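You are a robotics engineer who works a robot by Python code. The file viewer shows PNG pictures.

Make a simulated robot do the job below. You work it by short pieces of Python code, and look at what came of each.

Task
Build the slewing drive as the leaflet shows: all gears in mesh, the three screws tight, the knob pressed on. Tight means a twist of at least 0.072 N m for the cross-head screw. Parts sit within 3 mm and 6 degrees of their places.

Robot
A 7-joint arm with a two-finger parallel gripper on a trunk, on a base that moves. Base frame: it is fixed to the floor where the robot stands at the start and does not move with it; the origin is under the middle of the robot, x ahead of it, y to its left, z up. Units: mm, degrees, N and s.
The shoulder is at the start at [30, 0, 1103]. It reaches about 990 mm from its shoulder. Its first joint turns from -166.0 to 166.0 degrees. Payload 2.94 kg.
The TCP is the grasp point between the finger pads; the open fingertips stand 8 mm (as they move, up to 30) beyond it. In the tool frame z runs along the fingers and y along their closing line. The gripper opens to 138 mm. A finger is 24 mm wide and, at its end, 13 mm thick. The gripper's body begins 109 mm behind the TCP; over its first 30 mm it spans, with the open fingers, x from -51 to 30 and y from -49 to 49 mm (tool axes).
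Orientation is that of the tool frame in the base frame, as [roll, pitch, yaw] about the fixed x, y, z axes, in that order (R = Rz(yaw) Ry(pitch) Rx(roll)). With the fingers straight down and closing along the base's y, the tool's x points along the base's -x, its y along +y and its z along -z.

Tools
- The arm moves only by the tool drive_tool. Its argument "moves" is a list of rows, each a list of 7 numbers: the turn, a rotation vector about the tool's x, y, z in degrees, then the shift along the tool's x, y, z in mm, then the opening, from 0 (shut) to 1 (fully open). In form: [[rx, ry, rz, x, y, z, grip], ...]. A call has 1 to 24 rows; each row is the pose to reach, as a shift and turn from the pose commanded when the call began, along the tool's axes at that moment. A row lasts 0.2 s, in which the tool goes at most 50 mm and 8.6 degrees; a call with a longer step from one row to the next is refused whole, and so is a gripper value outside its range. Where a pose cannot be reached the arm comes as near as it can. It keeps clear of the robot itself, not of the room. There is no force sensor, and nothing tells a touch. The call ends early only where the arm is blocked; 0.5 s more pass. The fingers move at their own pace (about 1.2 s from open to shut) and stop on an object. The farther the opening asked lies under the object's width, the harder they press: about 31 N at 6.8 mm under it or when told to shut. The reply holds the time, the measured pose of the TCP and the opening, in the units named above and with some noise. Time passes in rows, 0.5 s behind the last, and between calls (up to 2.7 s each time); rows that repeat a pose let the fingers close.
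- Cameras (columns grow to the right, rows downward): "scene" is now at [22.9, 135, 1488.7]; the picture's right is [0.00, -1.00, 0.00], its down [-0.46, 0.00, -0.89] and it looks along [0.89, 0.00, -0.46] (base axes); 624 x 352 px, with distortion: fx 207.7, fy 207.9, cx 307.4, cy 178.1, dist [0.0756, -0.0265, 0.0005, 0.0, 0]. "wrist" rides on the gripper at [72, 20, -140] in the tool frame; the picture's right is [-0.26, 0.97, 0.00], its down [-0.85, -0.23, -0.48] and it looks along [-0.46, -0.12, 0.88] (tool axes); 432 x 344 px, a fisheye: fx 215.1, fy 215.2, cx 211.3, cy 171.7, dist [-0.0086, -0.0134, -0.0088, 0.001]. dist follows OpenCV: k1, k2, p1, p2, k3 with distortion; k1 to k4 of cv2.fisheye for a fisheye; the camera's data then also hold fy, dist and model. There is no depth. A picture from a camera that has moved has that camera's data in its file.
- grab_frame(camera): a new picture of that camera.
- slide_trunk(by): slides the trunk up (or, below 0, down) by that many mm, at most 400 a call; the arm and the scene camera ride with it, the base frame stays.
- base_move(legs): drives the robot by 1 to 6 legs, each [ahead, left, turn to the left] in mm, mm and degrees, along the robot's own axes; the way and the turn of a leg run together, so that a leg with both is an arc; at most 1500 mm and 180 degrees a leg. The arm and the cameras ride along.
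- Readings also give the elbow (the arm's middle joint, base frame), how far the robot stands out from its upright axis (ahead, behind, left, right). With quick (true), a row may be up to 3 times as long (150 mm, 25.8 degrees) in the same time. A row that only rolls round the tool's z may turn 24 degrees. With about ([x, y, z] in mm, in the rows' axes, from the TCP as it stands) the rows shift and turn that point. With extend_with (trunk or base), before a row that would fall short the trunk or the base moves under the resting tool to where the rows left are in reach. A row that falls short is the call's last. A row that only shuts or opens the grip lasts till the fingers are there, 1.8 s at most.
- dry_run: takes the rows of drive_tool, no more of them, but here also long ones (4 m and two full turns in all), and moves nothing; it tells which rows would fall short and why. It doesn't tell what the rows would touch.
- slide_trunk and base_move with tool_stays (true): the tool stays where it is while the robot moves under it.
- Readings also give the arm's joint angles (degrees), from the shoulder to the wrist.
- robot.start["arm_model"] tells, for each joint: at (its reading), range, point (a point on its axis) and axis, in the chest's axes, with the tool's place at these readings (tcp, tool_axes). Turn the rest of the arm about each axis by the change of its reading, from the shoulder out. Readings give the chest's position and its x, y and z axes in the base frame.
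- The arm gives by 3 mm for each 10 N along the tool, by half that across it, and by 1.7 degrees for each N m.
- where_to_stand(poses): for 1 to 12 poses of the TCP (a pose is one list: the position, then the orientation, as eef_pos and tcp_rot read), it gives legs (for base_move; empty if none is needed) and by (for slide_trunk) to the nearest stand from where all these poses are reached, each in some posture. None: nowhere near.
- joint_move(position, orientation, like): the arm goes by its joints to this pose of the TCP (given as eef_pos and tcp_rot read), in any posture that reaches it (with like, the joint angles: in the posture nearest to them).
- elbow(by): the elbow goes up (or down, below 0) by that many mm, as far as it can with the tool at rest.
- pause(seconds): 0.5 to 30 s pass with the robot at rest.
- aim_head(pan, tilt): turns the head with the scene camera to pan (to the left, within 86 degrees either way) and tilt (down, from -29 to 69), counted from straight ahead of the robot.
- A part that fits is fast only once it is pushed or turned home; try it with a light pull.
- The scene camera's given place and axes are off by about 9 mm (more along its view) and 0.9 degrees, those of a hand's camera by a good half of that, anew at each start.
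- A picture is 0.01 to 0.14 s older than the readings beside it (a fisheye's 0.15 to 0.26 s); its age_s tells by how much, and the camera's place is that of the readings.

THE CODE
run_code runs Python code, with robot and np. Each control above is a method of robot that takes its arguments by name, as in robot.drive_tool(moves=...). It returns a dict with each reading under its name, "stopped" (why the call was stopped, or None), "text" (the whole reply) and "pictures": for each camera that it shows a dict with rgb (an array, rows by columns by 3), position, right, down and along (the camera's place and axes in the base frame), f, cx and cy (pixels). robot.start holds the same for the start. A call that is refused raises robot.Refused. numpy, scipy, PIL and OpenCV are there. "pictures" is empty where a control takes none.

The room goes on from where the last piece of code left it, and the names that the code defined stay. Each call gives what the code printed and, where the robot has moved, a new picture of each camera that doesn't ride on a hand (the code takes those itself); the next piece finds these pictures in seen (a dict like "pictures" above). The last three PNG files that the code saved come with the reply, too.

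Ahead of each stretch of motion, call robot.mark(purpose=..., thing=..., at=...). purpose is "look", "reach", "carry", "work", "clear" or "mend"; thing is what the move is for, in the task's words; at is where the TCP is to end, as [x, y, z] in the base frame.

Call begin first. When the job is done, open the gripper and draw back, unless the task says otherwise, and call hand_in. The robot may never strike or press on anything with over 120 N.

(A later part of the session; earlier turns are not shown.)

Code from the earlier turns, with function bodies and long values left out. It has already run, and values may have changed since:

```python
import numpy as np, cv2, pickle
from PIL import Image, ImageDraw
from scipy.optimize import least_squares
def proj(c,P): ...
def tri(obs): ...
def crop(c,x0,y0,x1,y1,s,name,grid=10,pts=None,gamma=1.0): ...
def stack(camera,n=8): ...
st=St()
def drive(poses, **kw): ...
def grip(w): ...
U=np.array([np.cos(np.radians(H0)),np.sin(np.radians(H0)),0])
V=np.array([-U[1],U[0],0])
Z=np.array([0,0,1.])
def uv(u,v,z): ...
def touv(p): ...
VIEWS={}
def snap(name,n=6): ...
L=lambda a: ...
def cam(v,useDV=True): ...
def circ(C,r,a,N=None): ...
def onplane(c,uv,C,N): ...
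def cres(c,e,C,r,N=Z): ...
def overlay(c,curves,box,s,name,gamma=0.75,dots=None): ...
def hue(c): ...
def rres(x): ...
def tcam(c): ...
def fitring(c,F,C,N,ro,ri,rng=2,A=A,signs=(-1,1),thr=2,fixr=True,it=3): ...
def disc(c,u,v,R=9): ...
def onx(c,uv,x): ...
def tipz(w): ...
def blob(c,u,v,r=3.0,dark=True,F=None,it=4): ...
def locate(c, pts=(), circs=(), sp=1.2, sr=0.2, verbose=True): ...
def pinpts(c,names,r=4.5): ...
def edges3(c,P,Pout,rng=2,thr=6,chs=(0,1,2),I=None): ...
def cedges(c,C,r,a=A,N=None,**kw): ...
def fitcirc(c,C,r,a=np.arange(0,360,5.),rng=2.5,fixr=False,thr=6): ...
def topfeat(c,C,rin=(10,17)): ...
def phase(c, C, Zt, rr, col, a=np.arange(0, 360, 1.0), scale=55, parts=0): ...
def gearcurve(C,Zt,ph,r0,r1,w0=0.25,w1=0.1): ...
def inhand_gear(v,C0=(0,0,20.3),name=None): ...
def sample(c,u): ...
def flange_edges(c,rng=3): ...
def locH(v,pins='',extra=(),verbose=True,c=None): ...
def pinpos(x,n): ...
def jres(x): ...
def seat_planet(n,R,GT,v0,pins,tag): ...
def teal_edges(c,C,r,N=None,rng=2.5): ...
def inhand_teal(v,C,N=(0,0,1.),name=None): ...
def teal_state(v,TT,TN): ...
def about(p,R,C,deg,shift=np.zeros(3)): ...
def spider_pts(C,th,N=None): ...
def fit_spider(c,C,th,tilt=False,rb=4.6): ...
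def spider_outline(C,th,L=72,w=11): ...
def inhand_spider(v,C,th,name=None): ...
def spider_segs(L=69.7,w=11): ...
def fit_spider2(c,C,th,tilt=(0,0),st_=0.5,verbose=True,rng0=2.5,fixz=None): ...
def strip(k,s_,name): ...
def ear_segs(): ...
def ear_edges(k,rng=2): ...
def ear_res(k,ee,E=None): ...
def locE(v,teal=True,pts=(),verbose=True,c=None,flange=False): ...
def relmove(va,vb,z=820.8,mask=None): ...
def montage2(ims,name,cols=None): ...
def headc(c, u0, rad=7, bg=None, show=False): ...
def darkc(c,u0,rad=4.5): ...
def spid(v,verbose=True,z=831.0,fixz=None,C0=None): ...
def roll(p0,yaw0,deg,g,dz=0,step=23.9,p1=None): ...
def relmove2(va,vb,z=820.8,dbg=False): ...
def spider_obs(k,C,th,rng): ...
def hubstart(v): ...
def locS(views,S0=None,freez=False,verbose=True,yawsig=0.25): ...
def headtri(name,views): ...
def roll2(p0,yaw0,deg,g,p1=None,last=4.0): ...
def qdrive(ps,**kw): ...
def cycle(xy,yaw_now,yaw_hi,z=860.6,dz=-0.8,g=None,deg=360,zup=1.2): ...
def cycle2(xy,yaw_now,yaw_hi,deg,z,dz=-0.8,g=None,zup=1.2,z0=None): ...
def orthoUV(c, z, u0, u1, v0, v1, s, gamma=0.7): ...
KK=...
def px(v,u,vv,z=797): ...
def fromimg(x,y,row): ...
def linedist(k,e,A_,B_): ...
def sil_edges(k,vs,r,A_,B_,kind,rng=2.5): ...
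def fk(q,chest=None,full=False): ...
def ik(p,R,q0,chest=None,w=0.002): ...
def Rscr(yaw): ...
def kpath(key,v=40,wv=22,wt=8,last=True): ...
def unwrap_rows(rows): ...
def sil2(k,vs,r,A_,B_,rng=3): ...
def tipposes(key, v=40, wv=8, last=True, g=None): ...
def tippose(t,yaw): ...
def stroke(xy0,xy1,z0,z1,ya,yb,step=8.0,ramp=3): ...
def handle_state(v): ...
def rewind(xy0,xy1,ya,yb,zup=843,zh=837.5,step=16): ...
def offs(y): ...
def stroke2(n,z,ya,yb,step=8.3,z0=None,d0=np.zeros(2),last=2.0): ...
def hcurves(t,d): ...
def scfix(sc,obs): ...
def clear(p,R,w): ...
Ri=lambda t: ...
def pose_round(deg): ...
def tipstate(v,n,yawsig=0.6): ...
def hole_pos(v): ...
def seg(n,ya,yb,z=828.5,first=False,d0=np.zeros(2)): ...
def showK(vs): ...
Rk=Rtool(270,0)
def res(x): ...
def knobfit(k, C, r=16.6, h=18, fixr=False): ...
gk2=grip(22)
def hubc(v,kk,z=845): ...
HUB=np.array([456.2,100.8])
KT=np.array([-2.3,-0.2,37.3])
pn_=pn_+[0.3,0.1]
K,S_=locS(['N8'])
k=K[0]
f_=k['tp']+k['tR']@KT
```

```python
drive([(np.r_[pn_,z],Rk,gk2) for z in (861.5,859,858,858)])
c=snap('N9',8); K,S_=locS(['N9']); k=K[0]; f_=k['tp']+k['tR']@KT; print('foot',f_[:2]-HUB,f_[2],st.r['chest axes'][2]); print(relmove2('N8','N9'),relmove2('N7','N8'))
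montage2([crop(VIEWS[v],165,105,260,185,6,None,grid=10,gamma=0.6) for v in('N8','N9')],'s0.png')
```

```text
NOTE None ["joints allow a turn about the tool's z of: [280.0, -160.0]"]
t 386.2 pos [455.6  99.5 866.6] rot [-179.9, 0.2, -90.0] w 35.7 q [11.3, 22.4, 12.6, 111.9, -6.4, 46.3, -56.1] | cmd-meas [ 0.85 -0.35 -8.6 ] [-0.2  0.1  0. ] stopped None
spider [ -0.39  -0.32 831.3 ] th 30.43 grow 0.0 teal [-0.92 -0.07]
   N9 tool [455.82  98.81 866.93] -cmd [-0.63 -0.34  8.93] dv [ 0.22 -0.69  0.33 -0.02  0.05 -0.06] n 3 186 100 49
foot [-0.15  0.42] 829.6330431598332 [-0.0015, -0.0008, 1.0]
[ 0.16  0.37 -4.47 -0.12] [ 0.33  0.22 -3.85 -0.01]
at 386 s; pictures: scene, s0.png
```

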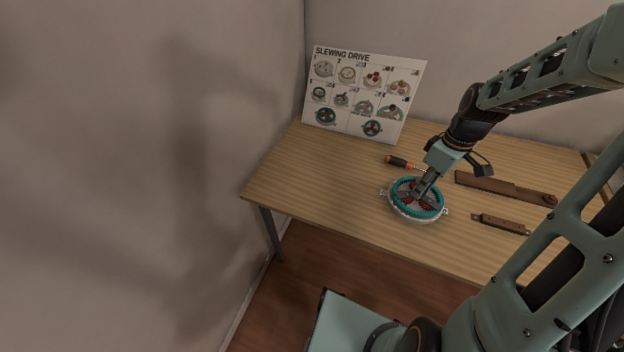

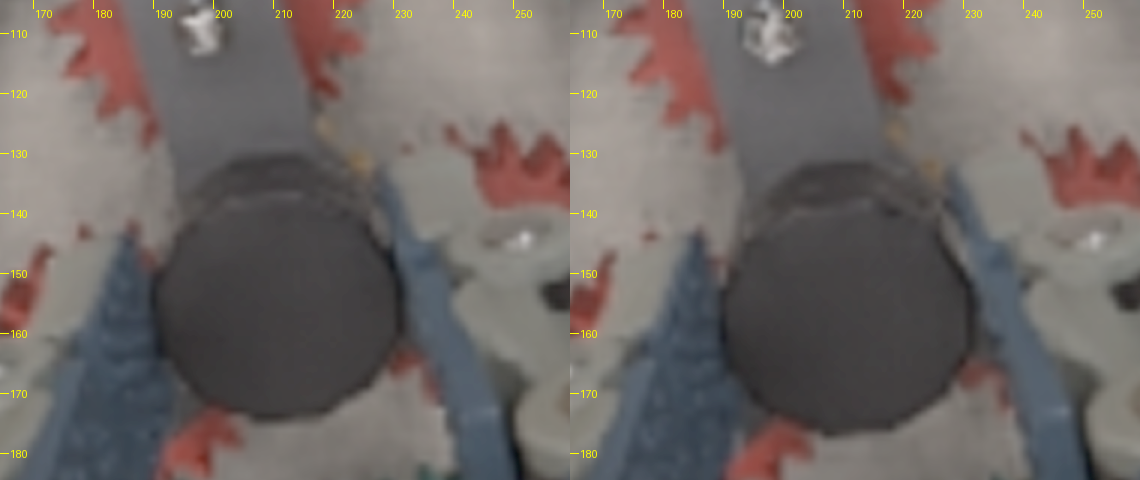

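```python
drive([(np.r_[pn_,z],Rk,gk2) for z in (864,869,872.5,874,874)])
c=snap('N10',8); K,S_=locS(['N10']); k=K[0]; print(st.r['chest axes'][2]); print(relmove2('N9','N10'))
montage2([crop(VIEWS[v],165,105,260,185,6,None,grid=10,gamma=0.6) for v in('N9','N10')],'s0.png')
```

```text
NOTE None ["joints allow a turn about the tool's z of: [290.0, -160.0]"]
t 387.6 pos [456.4  99.2 874.4] rot [179.8, 0.1, -89.9] w 35.7 q [11.5, 21.5, 12.7, 111.5, -6.1, 47.7, -56.5] | cmd-meas [ 0.05 -0.05 -0.4 ] [-0.1 -0.2 -0.1] stopped None
spider [ -0.11   0.08 831.3 ] th 29.74 grow 0.24 teal [-0.93 -0.1 ]
   N10 tool [456.51  97.83 874.12] -cmd [ 0.06 -1.32  0.12] dv [ 0.11 -1.37 -0.28 -0.02 -0.05 -0.03] n 3 186 106 46
[0.0001, 0.0001, 1.0]
[ 0.42 -1.06  7.27  0.15]
at 388 s; pictures: scene, s0.png
```

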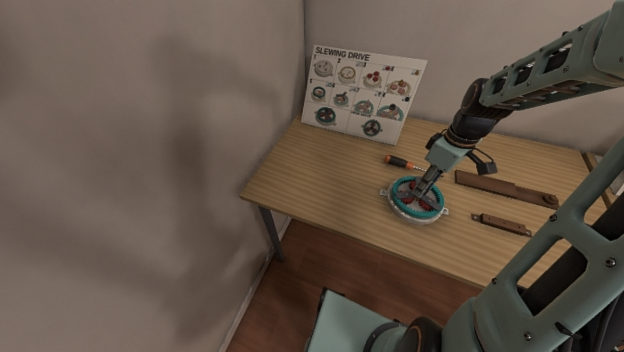

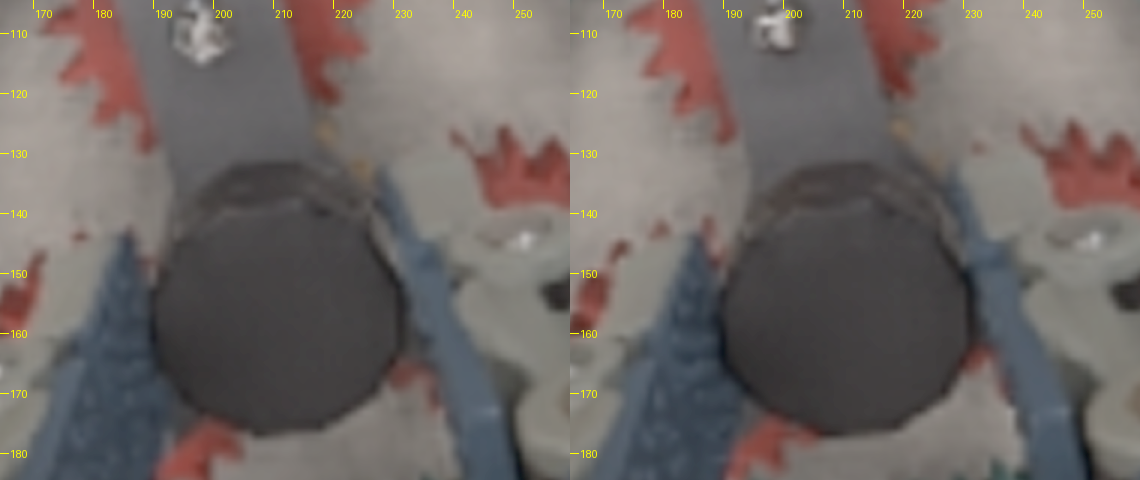

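```python
drive([(np.r_[pn_,z],Rk,gk2) for z in (871,867.5,865.5)]+[(np.r_[pn_,865.5],Rk,gk2)]); print(st.r['chest axes'][2])
snap('N11',8); print(relmove2('N9','N11'))
pc_=np.array([456.5,101.5])
robot.mark(purpose='work',thing='knob (press home with the fingertips)',at=[456.5,101.5,874])
drive([(np.r_[pn_,867],Rk,grip(44)),(np.r_[pn_,867],Rk,grip(44)),(np.r_[pn_,877],Rk,grip(44)),(np.r_[pc_,887],Rk,grip(44)),(np.r_[pc_,889],Rk,grip(44)),(np.r_[pc_,889],Rk,0.),(np.r_[pc_,885],Rk,0.),(np.r_[pc_,882.5],Rk,0.),(np.r_[pc_,882],Rk,0.)])
c=snap('N12',8); K,S_=locS(['N12']); k=K[0]; print(st.r['chest axes'][2])
overlay(k,[circ(np.r_[HUB,852],17.2,np.arange(0,360,8.))],(165,105,260,185),10,'s0.png',gamma=0.6)
```

```text
NOTE None ["joints allow a turn about the tool's z of: [290.0, -160.0]"]
t 388.4 pos [456.7 100.1 866.6] rot [179.9, 0.2, -89.8] w 35.7 q [11.4, 22.2, 12.6, 112.0, -6.3, 46.4, -56.3] | cmd-meas [-0.25 -0.95 -1.1 ] [-0.2 -0.1 -0.2] stopped None
[-0.0002, 0.0, 1.0]
[ 0.19 -0.57 -0.51  0.1 ]
NOTE None ["joints allow a turn about the tool's z of: [280.0, -160.0]"]
t 391.1 pos [456.  102.3 882.2] rot [179.9, 0.2, -89.8] w 0.1 q [11.4, 20.8, 12.9, 111.0, -5.9, 48.7, -56.5] | cmd-meas [ 0.5 -0.8 -0.2] [-0.2 -0.1 -0.2] stopped None
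spider [ -0.24  -0.06 831.3 ] th 30.16 grow 0.08 teal [-0.97 -0.17]
   N12 tool [456.37 100.53 882.94] -cmd [-0.13 -0.97  0.94] dv [ 0.37 -1.77  0.74 -0.04 -0.   -0.05] n 4 171 113 53
[0.0001, 0.0, 1.0]
at 391 s; pictures: scene, s0.png
```

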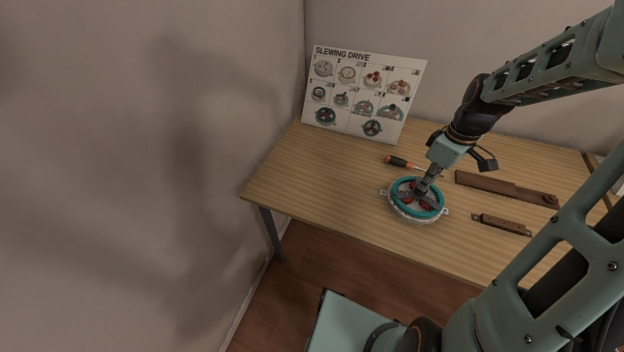

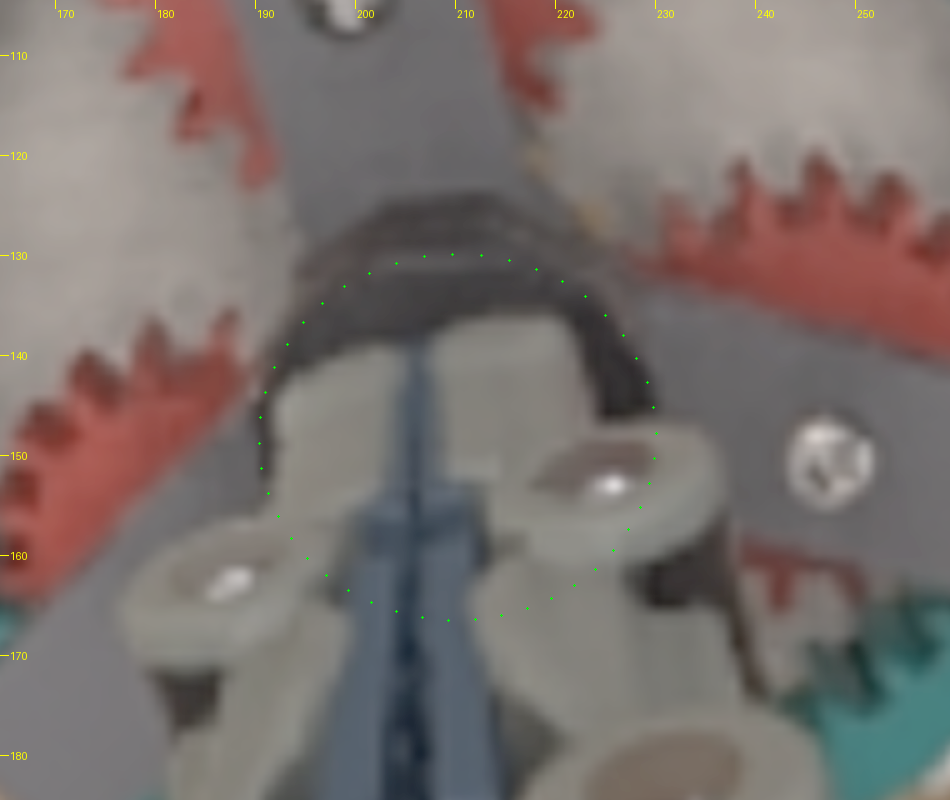

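```python
drive([(np.r_[pc_,z],Rk,0.) for z in (879.5,877,875.5,875.3)])
snap('N13',8); K,S_=locS(['N13'],verbose=False); z13=K[0]['tp'][2]; print(K[0]['tp'],st.r['chest axes'][2])
drive([(np.r_[pc_,z],Rk,0.) for z in (872,869,866,z13-15,z13-15)])
snap('N14',8); K,S_=locS(['N14'],verbose=False); print(K[0]['tp'],st.r['chest axes'][2],relmove2('N13','N14'))
montage2([crop(VIEWS[v],165,105,260,185,6,None,grid=10,gamma=0.6) for v in('N13','N14')],'s0.png')
```

```text
NOTE None ["joints allow a turn about the tool's z of: [280.0, -160.0]"]
t 392.0 pos [455.7 102.1 879.7] rot [-179.9, 0.2, -90.0] w 0.1 q [11.3, 21.1, 12.8, 111.0, -6.0, 48.4, -56.3] | cmd-meas [ 0.8 -0.6 -4.4] [-0.2  0.1  0. ] stopped None
[456.25 100.58 880.49] [-0.001, -0.0005, 1.0]
NOTE None ["joints allow a turn about the tool's z of: [280.0, -160.0]"]
t 393.1 pos [455.7 102.1 879.6] rot [-179.8, 0.2, -89.8] w 0.1 q [11.2, 21.3, 12.8, 110.9, -6.2, 48.2, -56.1] | cmd-meas [  0.8   -0.6  -14.11] [-0.2  0.2 -0.2] stopped None
[456.34 100.7  880.39] [-0.0028, -0.0015, 1.0] [ 0.23  0.04 -0.05 -0.02]
at 393 s; pictures: scene, s0.png
```

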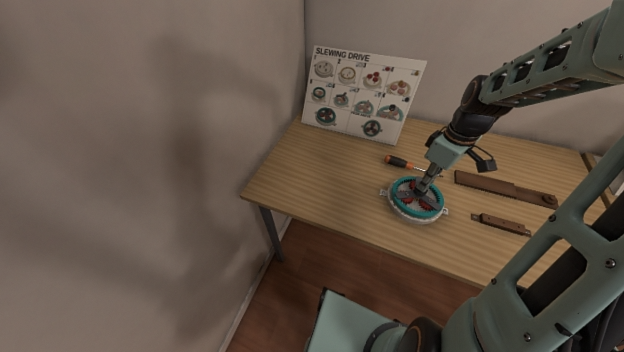

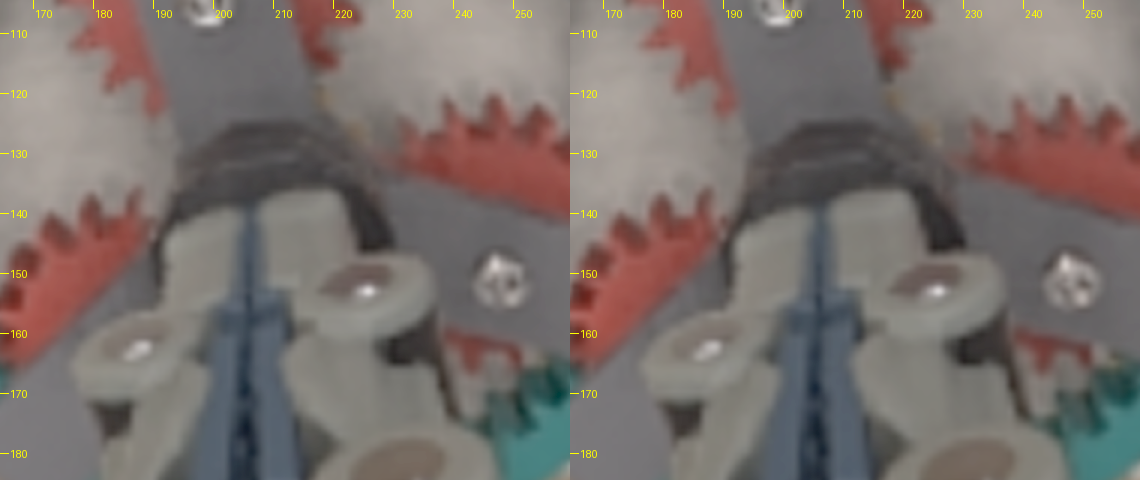

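```python
drive([(np.r_[pc_,z],Rk,0.) for z in (863,860.5,858.3,858.3,858.3)])
snap('N15',8); K,S_=locS(['N15'],verbose=False); print(K[0]['tp'],st.r['chest axes'][2],relmove2('N13','N15'))
montage2([crop(VIEWS[v],165,105,260,185,6,None,grid=10,gamma=0.6) for v in('N14','N15')],'s0.png')
```

```text
NOTE None ["joints allow a turn about the tool's z of: [280.0, -160.0]"]
t 394.2 pos [455.7 102.2 879.5] rot [-179.6, 0.3, -89.9] w 0.1 q [11.1, 21.5, 12.8, 110.8, -6.3, 48.1, -56.0] | cmd-meas [  0.8  -0.7 -21.2] [-0.3  0.4 -0.1] stopped None
[456.36 100.61 880.21] [-0.004, -0.0022, 1.0] [ 0.41  0.11 -0.19  0.  ]
at 394 s; pictures: scene, s0.png
```

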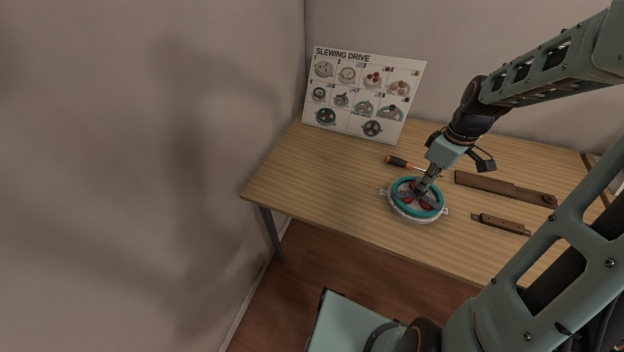

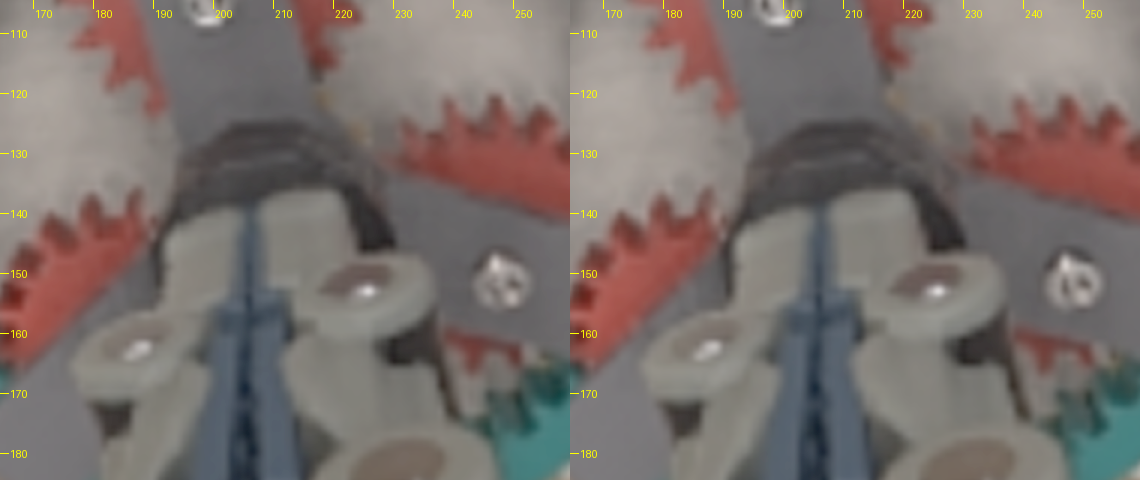

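```python
robot.mark(purpose='work',thing='knob (light pull to try it)',at=[456.3,100.9,868])
pq=np.array([456.4,101.3])
drive([(np.r_[pc_,z],Rk,0.) for z in (868,878,887)]+[(np.r_[pc_,889],Rk,grip(20)),(np.r_[pc_,889],Rk,grip(46)),(np.r_[pc_,889],Rk,grip(46)),(np.r_[pq,879],Rk,grip(46)),(np.r_[pq,870],Rk,grip(46)),(np.r_[pq,867.3],Rk,grip(46)),(np.r_[pq,867],Rk,grip(46))])
c=snap('N16',8); K,S_=locS(['N16']); k=K[0]
def knobz(v,k=None,r=17.3):
    k=k or locS([v],verbose=False)[0][0]; C=np.r_[HUB,852.]; hd=np.degrees(np.arctan2(*(k['position']-C)[[1,0]]))
    for it in range(3):
        et=cedges(k,C,r,hd+180+np.arange(-80,81,4.),rng=2.5,thr=4); e2=cedges(k,C-[0,0,17],r,hd+np.arange(-45,46,4.),rng=2,thr=2)
        S=least_squares(lambda x:np.r_[cres(k,et,x,r),(x[:2]-HUB)*5],C,loss='cauchy',f_scale=0.3); C=S.x
    zf=least_squares(lambda x:cres(k,e2,np.r_[C[:2],x[0]],r),[835.],loss='cauchy',f_scale=0.3).x[0]
    print(v,'tool z',round(k['tp'][2],2),'top',C-np.r_[HUB,0],len(et),'foot',round(zf,2),len(e2))
for v in ('N7','N8','N9','N10','N11','N16'): knobz(v)
overlay(k,[circ(np.r_[HUB,852],17.3,np.arange(0,360,8.)),circ(np.r_[HUB,835],17.3,np.arange(200,340,8.))],(165,105,260,185),10,'s0.png',gamma=0.6)
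```

```text
NOTE None ["joints allow a turn about the tool's z of: [280.0, -160.0]"]
t 396.7 pos [456.3 100.7 866.6] rot [179.9, -0.2, -90.0] w 45.9 q [11.0, 22.4, 12.6, 111.5, -6.6, 46.9, -55.7] | cmd-meas [0.1 0.6 0.4] [ 0.2 -0.1  0. ] stopped None
spider [ -0.22  -0.05 831.3 ] th 29.96 grow 0.08 teal [-0.98 -0.13]
   N16 tool [456.19 100.75 867.32] -cmd [-0.21 -0.55  0.32] dv [-0.11  0.05  0.72 -0.03  0.02  0.03] n 3 187 101 42
N7 tool z 875.32 top [ -0.45  -0.   855.8 ] 40 foot 837.63 19
N8 tool z 871.39 top [ -0.38   0.   852.18] 39 foot 834.21 20
N9 tool z 866.93 top [ -0.05   0.   852.04] 41 foot 834.73 22
N10 tool z 874.12 top [ -0.01  -2.83 862.86] 41 foot 847.98 18
N11 tool z 866.35 top [  0.33  -0.01 850.89] 41 foot 832.22 23
N16 tool z 867.32 top [ -0.    -0.   851.83] 36 foot 833.44 20
at 397 s; pictures: scene, s0.png
```

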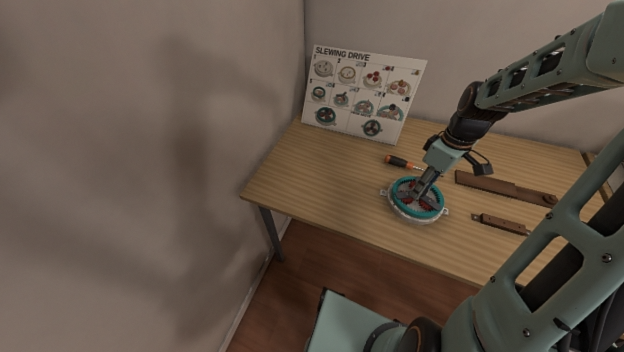

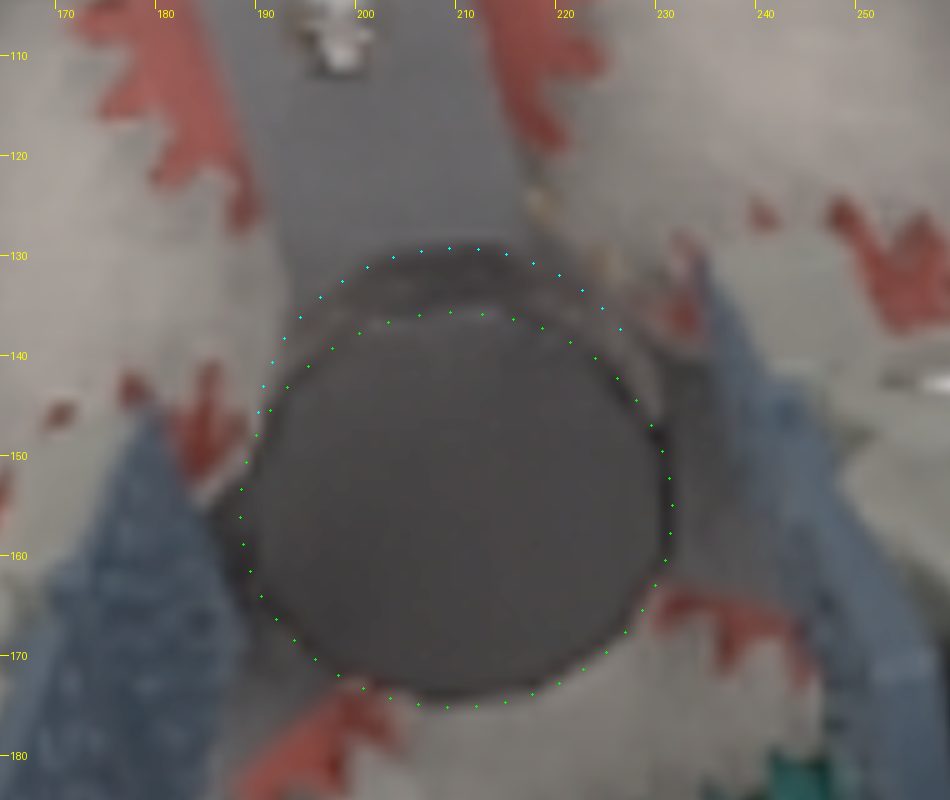

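```python
drive([(np.r_[pq,867],Rk,gk2)]); snap('N17',8)
drive([(np.r_[pq,z],Rk,gk2) for z in (870,873,875,875)]); print(st.r['chest axes'][2])
snap('N18',8); print(relmove2('N17','N18'))
montage2([crop(VIEWS[v],165,105,260,185,6,None,grid=10,gamma=0.6) for v in('N17','N18')],'s0.png')
```

```text
NOTE None ["joints allow a turn about the tool's z of: [280.0, -160.0]"]
t 397.4 pos [456.3 100.7 866.7] rot [179.9, -0.1, -90.0] w 35.5 q [11.0, 22.4, 12.6, 111.5, -6.6, 46.9, -55.7] | cmd-meas [0.1 0.6 0.3] [ 0.1 -0.1  0. ] stopped None
NOTE None ["joints allow a turn about the tool's z of: [280.0, -160.0]"]
t 398.5 pos [455.5 100.3 875.1] rot [179.9, -0.1, -90.0] w 35.5 q [11.1, 21.6, 12.7, 111.2, -6.4, 48.0, -56.0] | cmd-meas [ 0.9  1.  -0.1] [ 0.1 -0.1  0. ] stopped None
[0.0, 0.0, 1.0]
[-0.23 -0.01  7.32  0.04]
at 399 s; pictures: scene, s0.png
```

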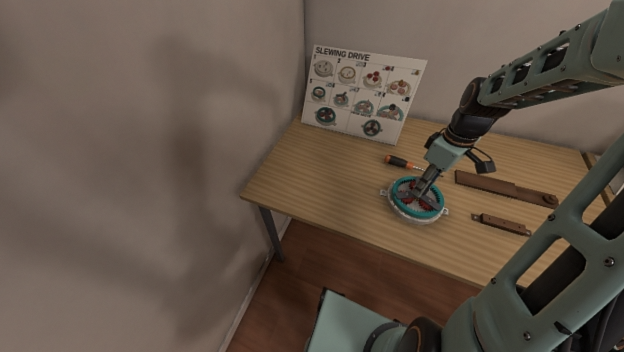

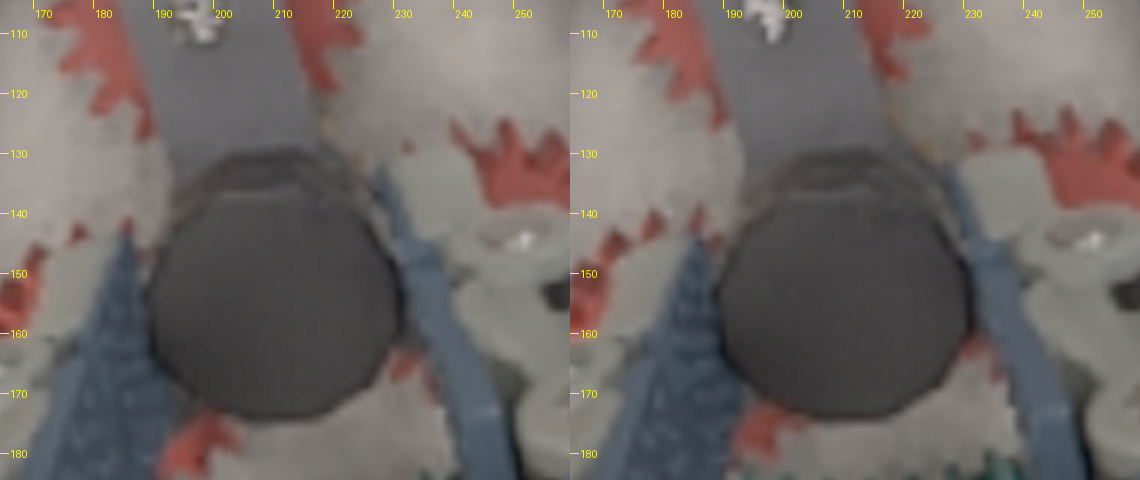

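```python
cL=cam('L1'); 
pts={'hub8':[(KK['K1'],(81.5,250.5)),(KK['K2'],(26.0,228.0)),(cL,(123.5,141.5))],
     'ear':[(KK['K2'],(107.3,259.6)),(cam('K3',False),(82.2,252.0)),(cL,(116.5,87.5))],
     'knob8':[(KK['K1'],(61.5,246.5)),(KK['K2'],(5.0,223.0)),(cL,(127.0,155.5))],
     'corner':[(cam('K3',False),(124.0,192.5)),(cL,(81.5,82.5))],
     'eight':[(KK['K1'],(31,286.5)),(cL,(163.5,169.5))]}
LP={}
for n,o in pts.items():
    P_,e=tri(o); LP[n]=P_; print(n,touv(P_),np.round(e,1).tolist())
A_=np.array(list(LP.values())); c_=A_.mean(0); Q_=np.array([touv(a) for a in A_])
sl_=np.polyfit(Q_[:,2],Q_[:,0],1); print(sl_)
Ldir=U*sl_[0]+Z; Ldir/=np.linalg.norm(Ldir); Ln=np.cross(V,Ldir); L0=uv(np.polyval(sl_,781),0,781)
fin=onplane(cL,[(293,32)],L0,Ln)[0]; print(touv(fin))
for v in VIEWS:
    kk=cam(v); u=proj(kk,fin)[0]; d=np.linalg.norm(fin-kk['position'])
    if 12<u[0]<420 and 5<u[1]<260 and np.hypot(u[0]-211,u[1]-171)<222 and (fin-kk['position'])@kk['along']>0 and d<420: print(v,u.round(0),round(d),round(abs((fin-kk['position'])@Ln)/d,2))
```

```text
hub8 [757.1   15.41 888.34] [[-0.9, 0.4], [-0.9, -1.2], [-0.3, -1.3]]
ear [719.23  26.67 822.37] [[-0.7, -2.1], [-1.5, 1.5], [-0.1, -1.3]]
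knob8 [765.97  16.22 907.07] [[0.2, 1.2], [-0.9, -3.0], [0.4, -0.9]]
corner [705.21 -41.56 780.96] [[0.0, 0.0], [-0.0, 0.0]]
eight [783.06  60.12 935.38] [[-0.5, -0.0], [-0.2, -0.4]]
[  0.51 301.44]
[725.72 270.87 827.07]
L1 [293.  32.] 295 0.85
G6 [382. 179.] 281 0.97
G7 [398. 202.] 263 0.98
at 399 s; pictures: none, as the robot has not moved
```

```python
def leaf(kk,Pc,hw,hh,s,gamma=0.7):
    r,q=np.mgrid[0:int(2*hh*s),0:int(2*hw*s)]
    P=Pc+(-V)*((q+.5)/s-hw).ravel()[:,None]+Ldir*(hh-(r+.5)/s).ravel()[:,None]
    p=proj(kk,P).astype(np.float32); o=cv2.remap(kk['rgb'],p[:,0].reshape(r.shape),p[:,1].reshape(r.shape),cv2.INTER_LANCZOS4)
    o=(255*np.clip(o/190.,0,1)**gamma).astype(np.uint8); o=Image.fromarray(o); D=ImageDraw.Draw(o)
    for x in range(0,o.width,100): D.line([x,0,x,8],fill=(255,0,0)); D.text((x+2,8),str(x),fill=(255,0,0))
    for y in range(0,o.height,100): D.line([0,y,8,y],fill=(255,0,0)); D.text((10,y),str(y),fill=(255,0,0))
    return o
ims=[leaf(cam(v),fin,58,42,7) for v in ('L1','G6','G7')]
ims.append(leaf(KK['K2'],LP['hub8'],58,42,7))
montage2(ims,'s0.png',2)
```

```text
at 399 s; pictures: s0.png
```

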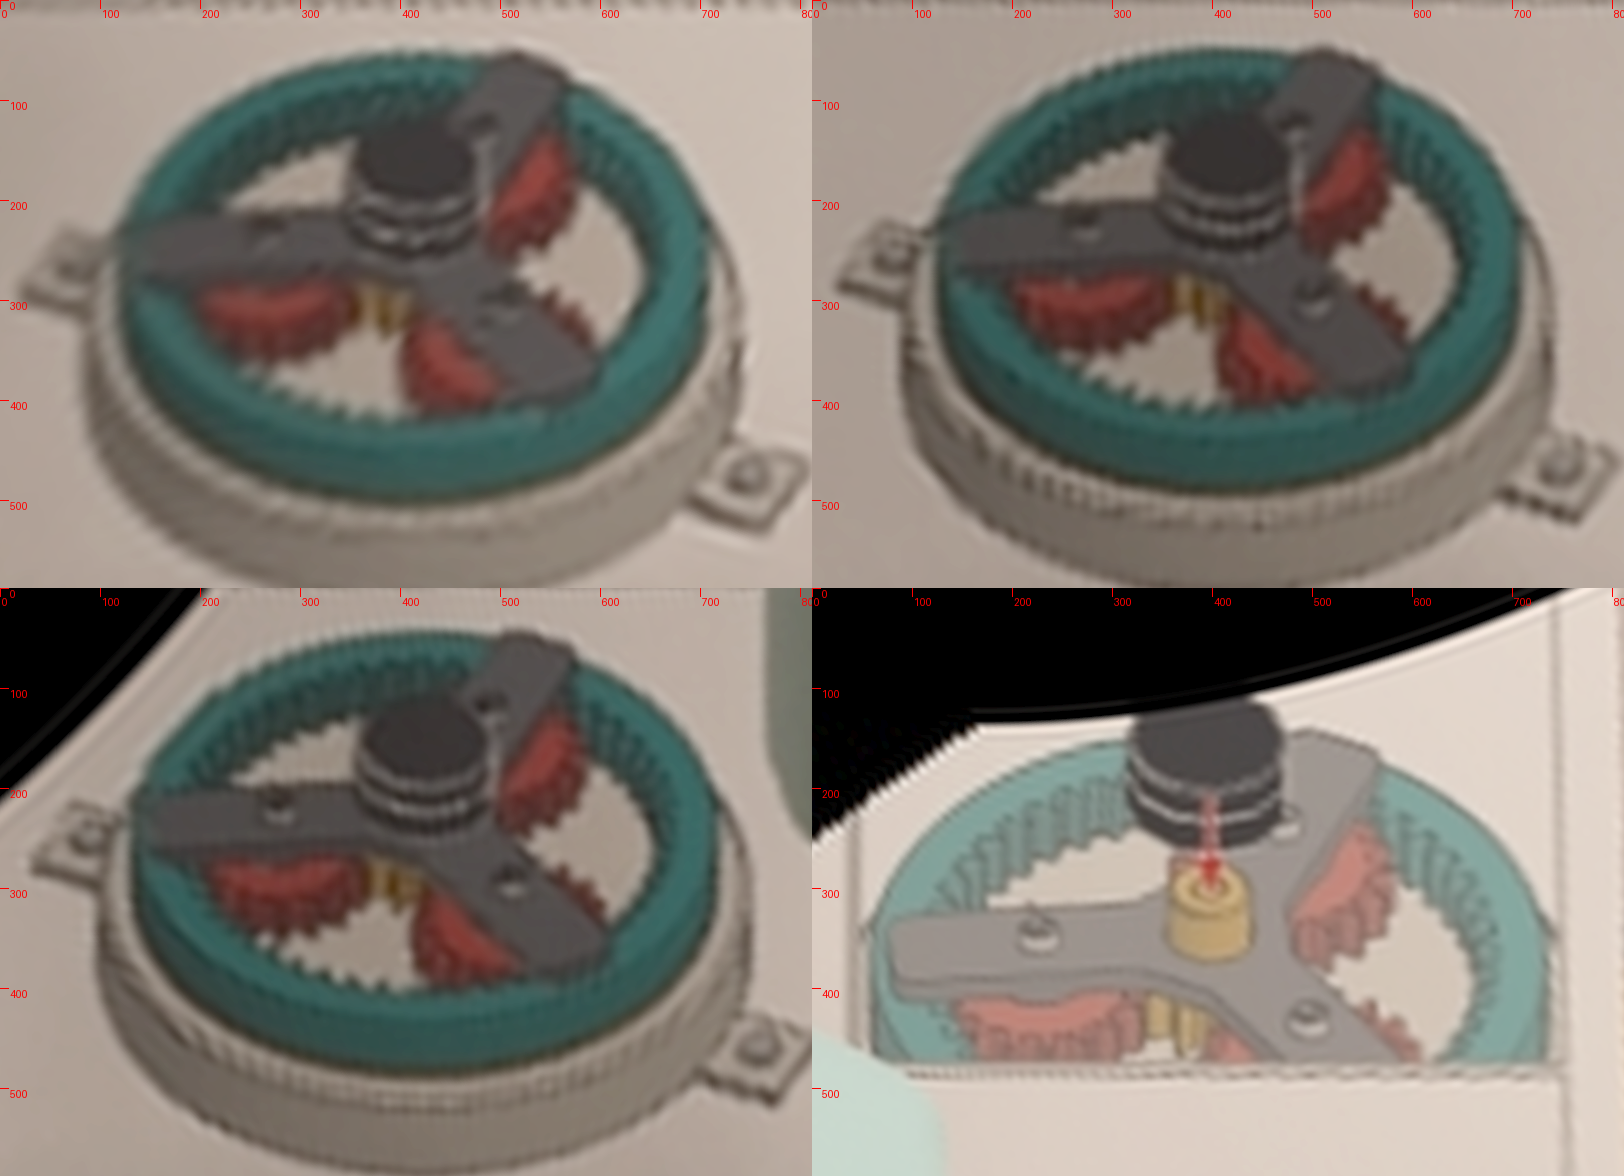

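```python
robot.mark(purpose='work',thing='knob',at=[456.3,100.9,867])
prof=[]
for i,z in enumerate((872,870.3,868.8,867.3,865.8,864.3)):
    qdrive([(np.r_[pq,z],Rk,gk2)]); v='N%d'%(19+i); snap(v,6)
    d=relmove2('N17',v); ch=st.r['chest axes'][2]; prof.append((z,d[2],ch[0],ch[1])); print(z,'moved',d[:3],'shortfall',round(d[2]-(z-867),2),'chest',ch[:2],'reading',st.p[2])
montage2([crop(VIEWS[v],165,105,260,185,6,None,grid=10,gamma=0.6) for v in('N17','N24')],'s0.png')
```

```text
872 moved [-0.25 -0.04  6.22] shortfall 1.22 chest [0.0001, 0.0] reading 872.6
870.3 moved [-0.17 -0.01  3.59] shortfall 0.29 chest [0.0, 0.0] reading 870.7
868.8 moved [-0.1   0.06  2.35] shortfall 0.55 chest [0.0001, 0.0] reading 869.1
867.3 moved [-0.08  0.01  1.05] shortfall 0.75 chest [0.0001, 0.0] reading 868.1
865.8 moved [-0.03  0.03  0.06] shortfall 1.26 chest [-0.0003, -0.0001] reading 867.9
864.3 moved [-0.13  0.28 -0.02] shortfall 2.68 chest [-0.0006, -0.0003] reading 868.0
at 401 s; pictures: scene, s0.png
```

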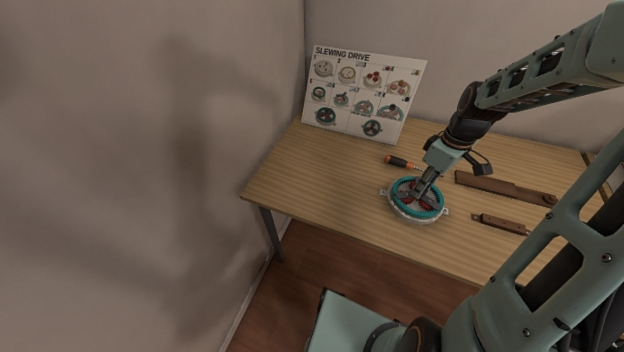

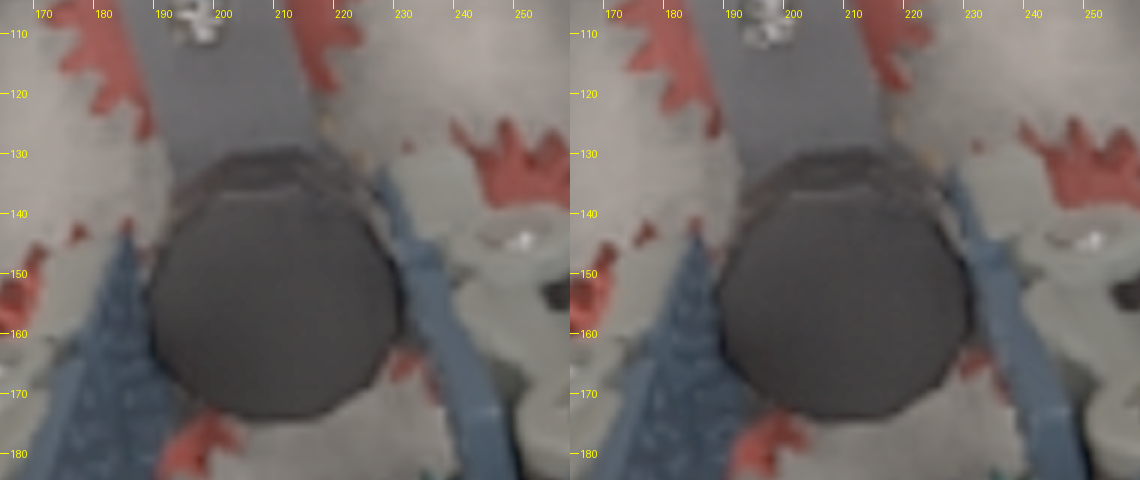

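```python
qdrive([(np.r_[pq,z],Rk,gk2) for z in (862,860.5,860.5)]); snap('N25',6); print('push',relmove2('N17','N25'),st.r['chest axes'][2])
def sunpos(v):
    I=VIEWS[v]['rgb'].astype(float); y=np.clip((I[...,1]-I[...,2])-6,0,None)*((I[...,0]-I[...,1])<25)
    out=[]
    for x0,y0,x1,y1 in((215,119,222,128),(221,126,228,135)):
        w=y[y0:y1,x0:x1]; yy,xx=np.mgrid[y0:y1,x0:x1]; out.append(np.round([(w*xx).sum()/w.sum(),(w*yy).sum()/w.sum()],2).tolist())
    return out
print(sunpos('N17'),sunpos('N18'),sunpos('N25'))
vs_=[]
for i,zs in enumerate(((865,868.6),(870,),(871.2,),(872.3,))):
    qdrive([(np.r_[pq,z],Rk,gk2) for z in zs+(zs[-1],)]); v='N%d'%(26+i); snap(v,6); z=zs[-1]; vs_.append(v)
    d=relmove2('N17',v); ch=st.r['chest axes'][2]; print(z,'moved',d[:3],'shortfall',round(d[2]-(z-867),2),'chest',ch[:2],'reading',st.p[2],sunpos(v))
    if ch[0]>=0.0003: break
montage2([crop(VIEWS[v],205,112,240,142,8,None,grid=5,gamma=0.6) for v in['N17','N25']+vs_+['N18']],'s0.png',4)
```

```text
push [-0.09  0.29 -0.02 -0.03] [-0.0013, -0.0007, 1.0]
[[219.11, 125.0], [224.82, 130.73]] [[218.67, 123.37], [224.23, 128.71]] [[219.29, 124.95], [224.7, 130.65]]
868.6 moved [-0.07  0.3  -0.02] shortfall -1.62 chest [0.0, 0.0] reading 868.3 [[219.33, 125.33], [224.73, 130.76]]
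870 moved [-0.35  0.18  1.78] shortfall -1.22 chest [0.0, 0.0001] reading 870.7 [[219.0, 124.78], [224.58, 130.58]]
code201:6: RuntimeWarning: invalid value encountered in scalar divide
  w=y[y0:y1,x0:x1]; yy,xx=np.mgrid[y0:y1,x0:x1]; out.append(np.round([(w*xx).sum()/w.sum(),(w*yy).sum()/w.sum()],2).tolist())
871.2 moved [0.05 0.02 2.93] shortfall -1.27 chest [0.0, 0.0001] reading 871.4 [[nan, nan], [225.5, 130.0]]
872.3 moved [ 0.   -0.02  3.75] shortfall -1.55 chest [0.0002, 0.0001] reading 871.9 [[nan, nan], [225.5, 130.0]]
at 404 s; pictures: scene, s0.png
```

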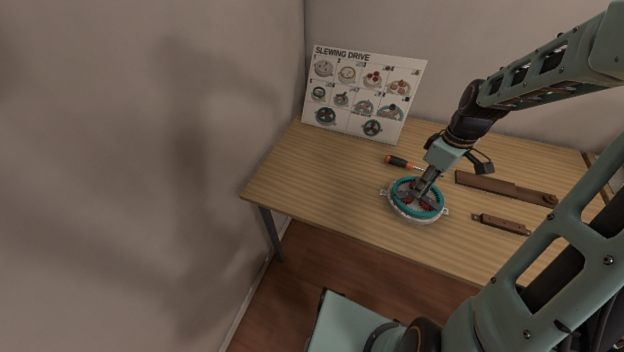

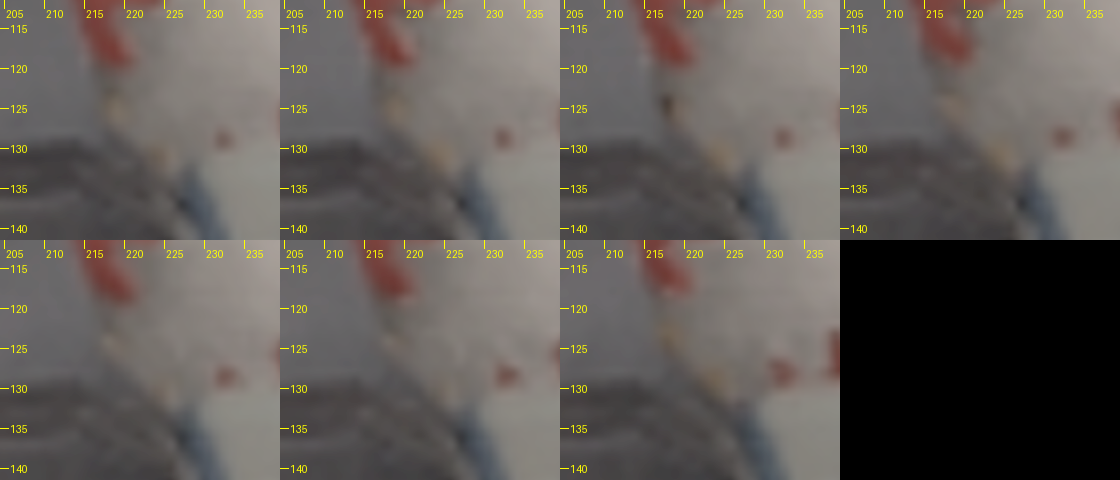

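```python
print(sunpos('N20'),sunpos('N21'))
montage2([crop(VIEWS[v],205,112,240,142,11,None,grid=5,gamma=0.6) for v in['N20','N21','N29','N28']],'s0.png',2)
for v in ('N17','N18','N19','N20','N21','N22','N27','N28','N29'):
    I=VIEWS[v]['rgb'].astype(float)[118:136,214:229]; y=np.clip((I[...,1]-I[...,2])-4,0,None)*((I[...,0]-I[...,1])<25); print(v,round(y.sum(),1))
```

```text
[[219.0, 124.5], [224.6, 129.7]] [[219.2, 124.43], [224.82, 130.39]]
N17 135.0
N18 172.0
N19 199.0
N20 123.0
N21 182.0
N22 157.0
N27 171.0
N28 76.0
N29 64.0
at 404 s; pictures: s0.png
```

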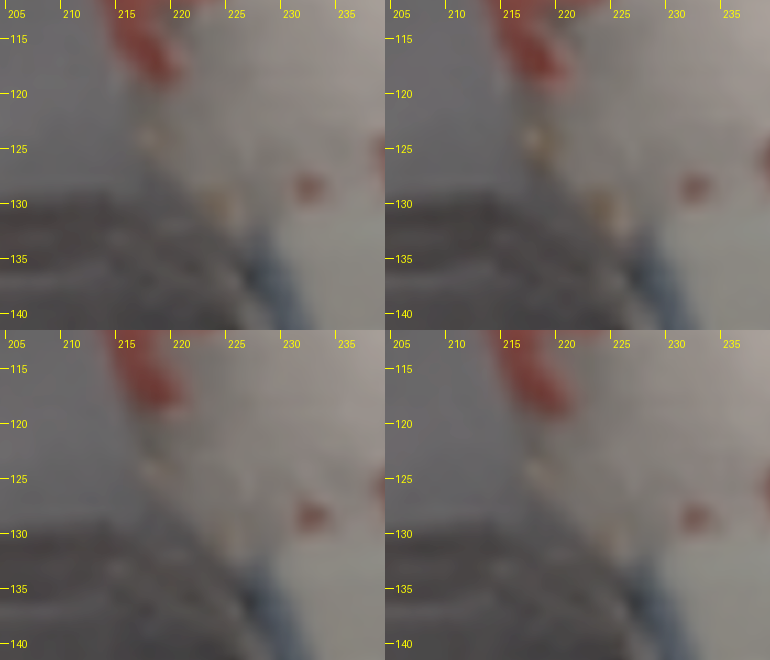

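```python
z=873.4
qdrive([(np.r_[pq,z],Rk,gk2)]*2); v='N30'; snap(v,6)
d=relmove2('N17',v); ch=st.r['chest axes'][2]; print(z,'moved',d[:3],'shortfall',round(d[2]-(z-867),2),'chest',ch[:2],'reading',st.p[2])
I=VIEWS[v]['rgb'].astype(float)[118:136,214:229]; y=np.clip((I[...,1]-I[...,2])-4,0,None)*((I[...,0]-I[...,1])<25); print(v,round(y.sum(),1))
```

```text
873.4 moved [-0.   -0.02  3.78] shortfall -2.62 chest [0.0004, 0.0002] reading 871.9
N30 85.0
at 405 s; pictures: scene
```

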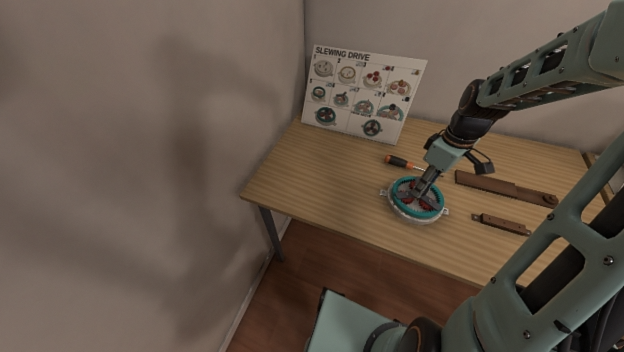

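```python
drive([(np.r_[pq,z],Rk,gk2) for z in (870,866,862.5,860.7,860.7)]); snap('N31',6); print('push',relmove2('N17','N31'),st.r['chest axes'][2])
robot.mark(purpose='clear',thing='knob',at=[470,150,980])
gO=grip(52)
drive([(np.r_[pq,864],Rk,gk2),(np.r_[pq,866.5],Rk,gk2),(np.r_[pq,866.5],Rk,gO),(np.r_[pq,866.5],Rk,gO)])
snap('N32',8); knobz('N32'); knobz('N16')
ps=[(np.r_[pq,876],Rk,gO),(np.r_[pq,896],Rk,grip(60)),(np.r_[pq+[0,6],922],Rk,grip(80)),(np.r_[pq+[4,24],945],Rk,grip(100)),(np.r_[pq+[8,44],958],Rk,grip(110)),(np.r_[pq+[10,52],962],Rk,grip(110)),(np.r_[pq+[10,53],962.5],Rk,grip(110))]
drive(ps)
c=snap('Z1',8); K,S_=locS(['Z1']); k=K[0]; knobz('Z1',k)
crop(k,130,20,290,170,6,'s0.png',gamma=0.7)
sc=stack('scene',10); crop(sc,370,140,470,235,9,'s1.png',gamma=0.7)
```

```text
NOTE None ["joints allow a turn about the tool's z of: [280.0, -160.0]"]
t 405.9 pos [456.4 102.4 867.1] rot [-179.9, 0.0, -89.9] w 35.5 q [10.9, 22.5, 12.6, 111.5, -6.7, 46.7, -55.7] | cmd-meas [ 0.  -1.1 -6.4] [-0.   0.1 -0.1] stopped None
push [ 0.4   0.35 -0.12  0.03] [-0.0012, -0.0006, 1.0]
NOTE None ["joints allow a turn about the tool's z of: [280.0, -160.0]"]
t 407.0 pos [457.3 101.5 867.7] rot [-180.0, -0.1, -90.0] w 51.6 q [11.0, 22.4, 12.6, 111.6, -6.7, 46.8, -55.7] | cmd-meas [-0.9 -0.2 -1.2] [ 0.1  0.  -0. ] stopped None
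N32 tool z 866.62 top [ -0.     0.01 852.37] 40 foot 834.97 19
N16 tool z 867.32 top [ -0.    -0.   851.83] 36 foot 833.44 20
NOTE None ["joints allow a turn about the tool's z of: [240.0, -160.0]"]
t 408.8 pos [466.4 154.3 962.6] rot [-179.8, -0.1, -89.9] w 109.7 q [7.2, 19.8, 14.6, 97.7, -5.7, 63.1, -51.8] | cmd-meas [ 0.   0.  -0.1] [ 0.1  0.2 -0.1] stopped None
spider [  0.     0.07 831.3 ] th 30.04 grow 0.02 teal [-0.96 -0.78]
   Z1 tool [466.87 153.22 962.66] -cmd [ 0.47 -1.08  0.16] dv [ 0.47 -1.08  0.06 -0.02  0.14 -0.08] n 6 219 205 178
Z1 tool z 962.66 top [  0.32  -0.   857.7 ] 39 foot 884.77 23
at 409 s; pictures: scene, s0.png, s1.png
```

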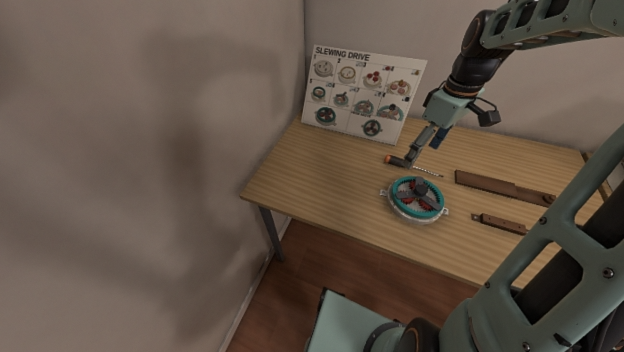

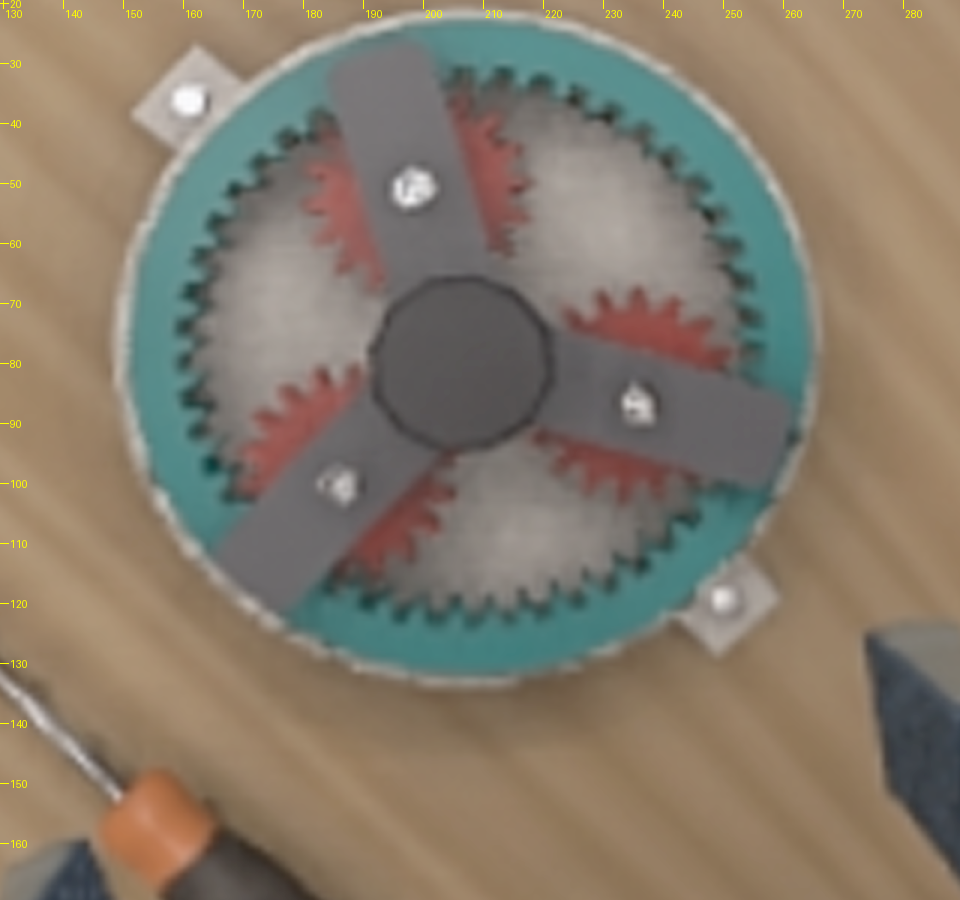

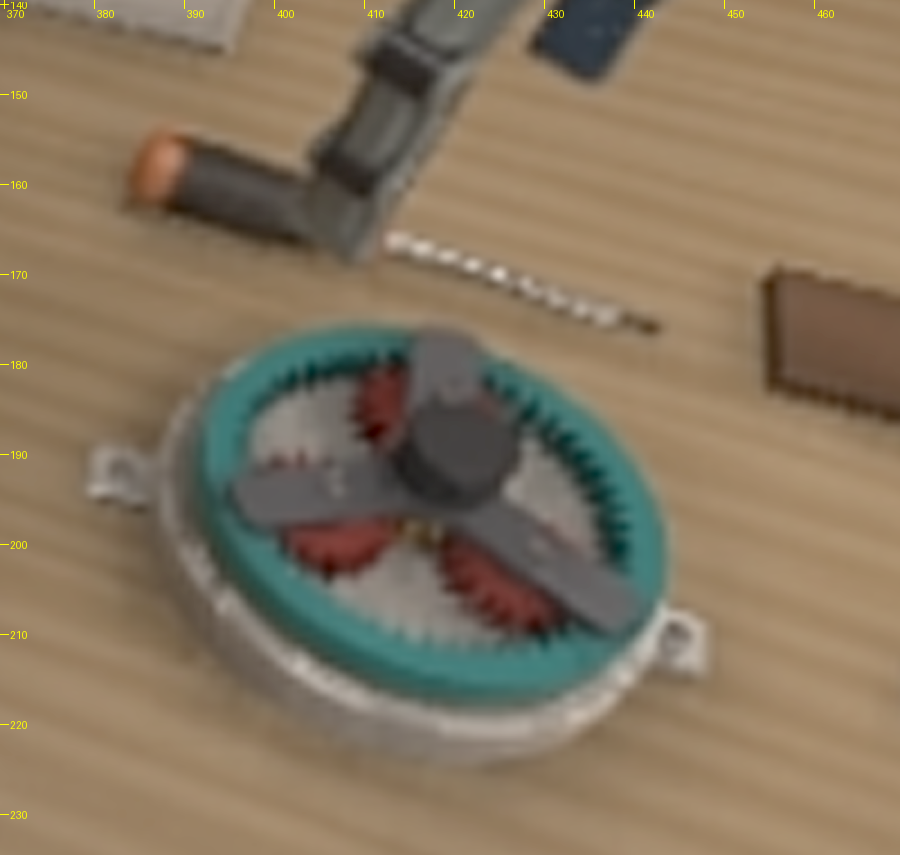

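```python
from PIL import Image
for cam in ["scene","wrist"]:
    r = robot.grab_frame(camera=cam)
    p = r["pictures"][cam]
    im = Image.fromarray(np.asarray(p["rgb"]).astype(np.uint8))
    im = im.resize((im.width*2, im.height*2), Image.LANCZOS)
    im.save(f"final_{cam}.png")
print(r["text"][:900])
```

```text
taken
at 409 s; pictures: final_scene.png, final_wrist.png
```

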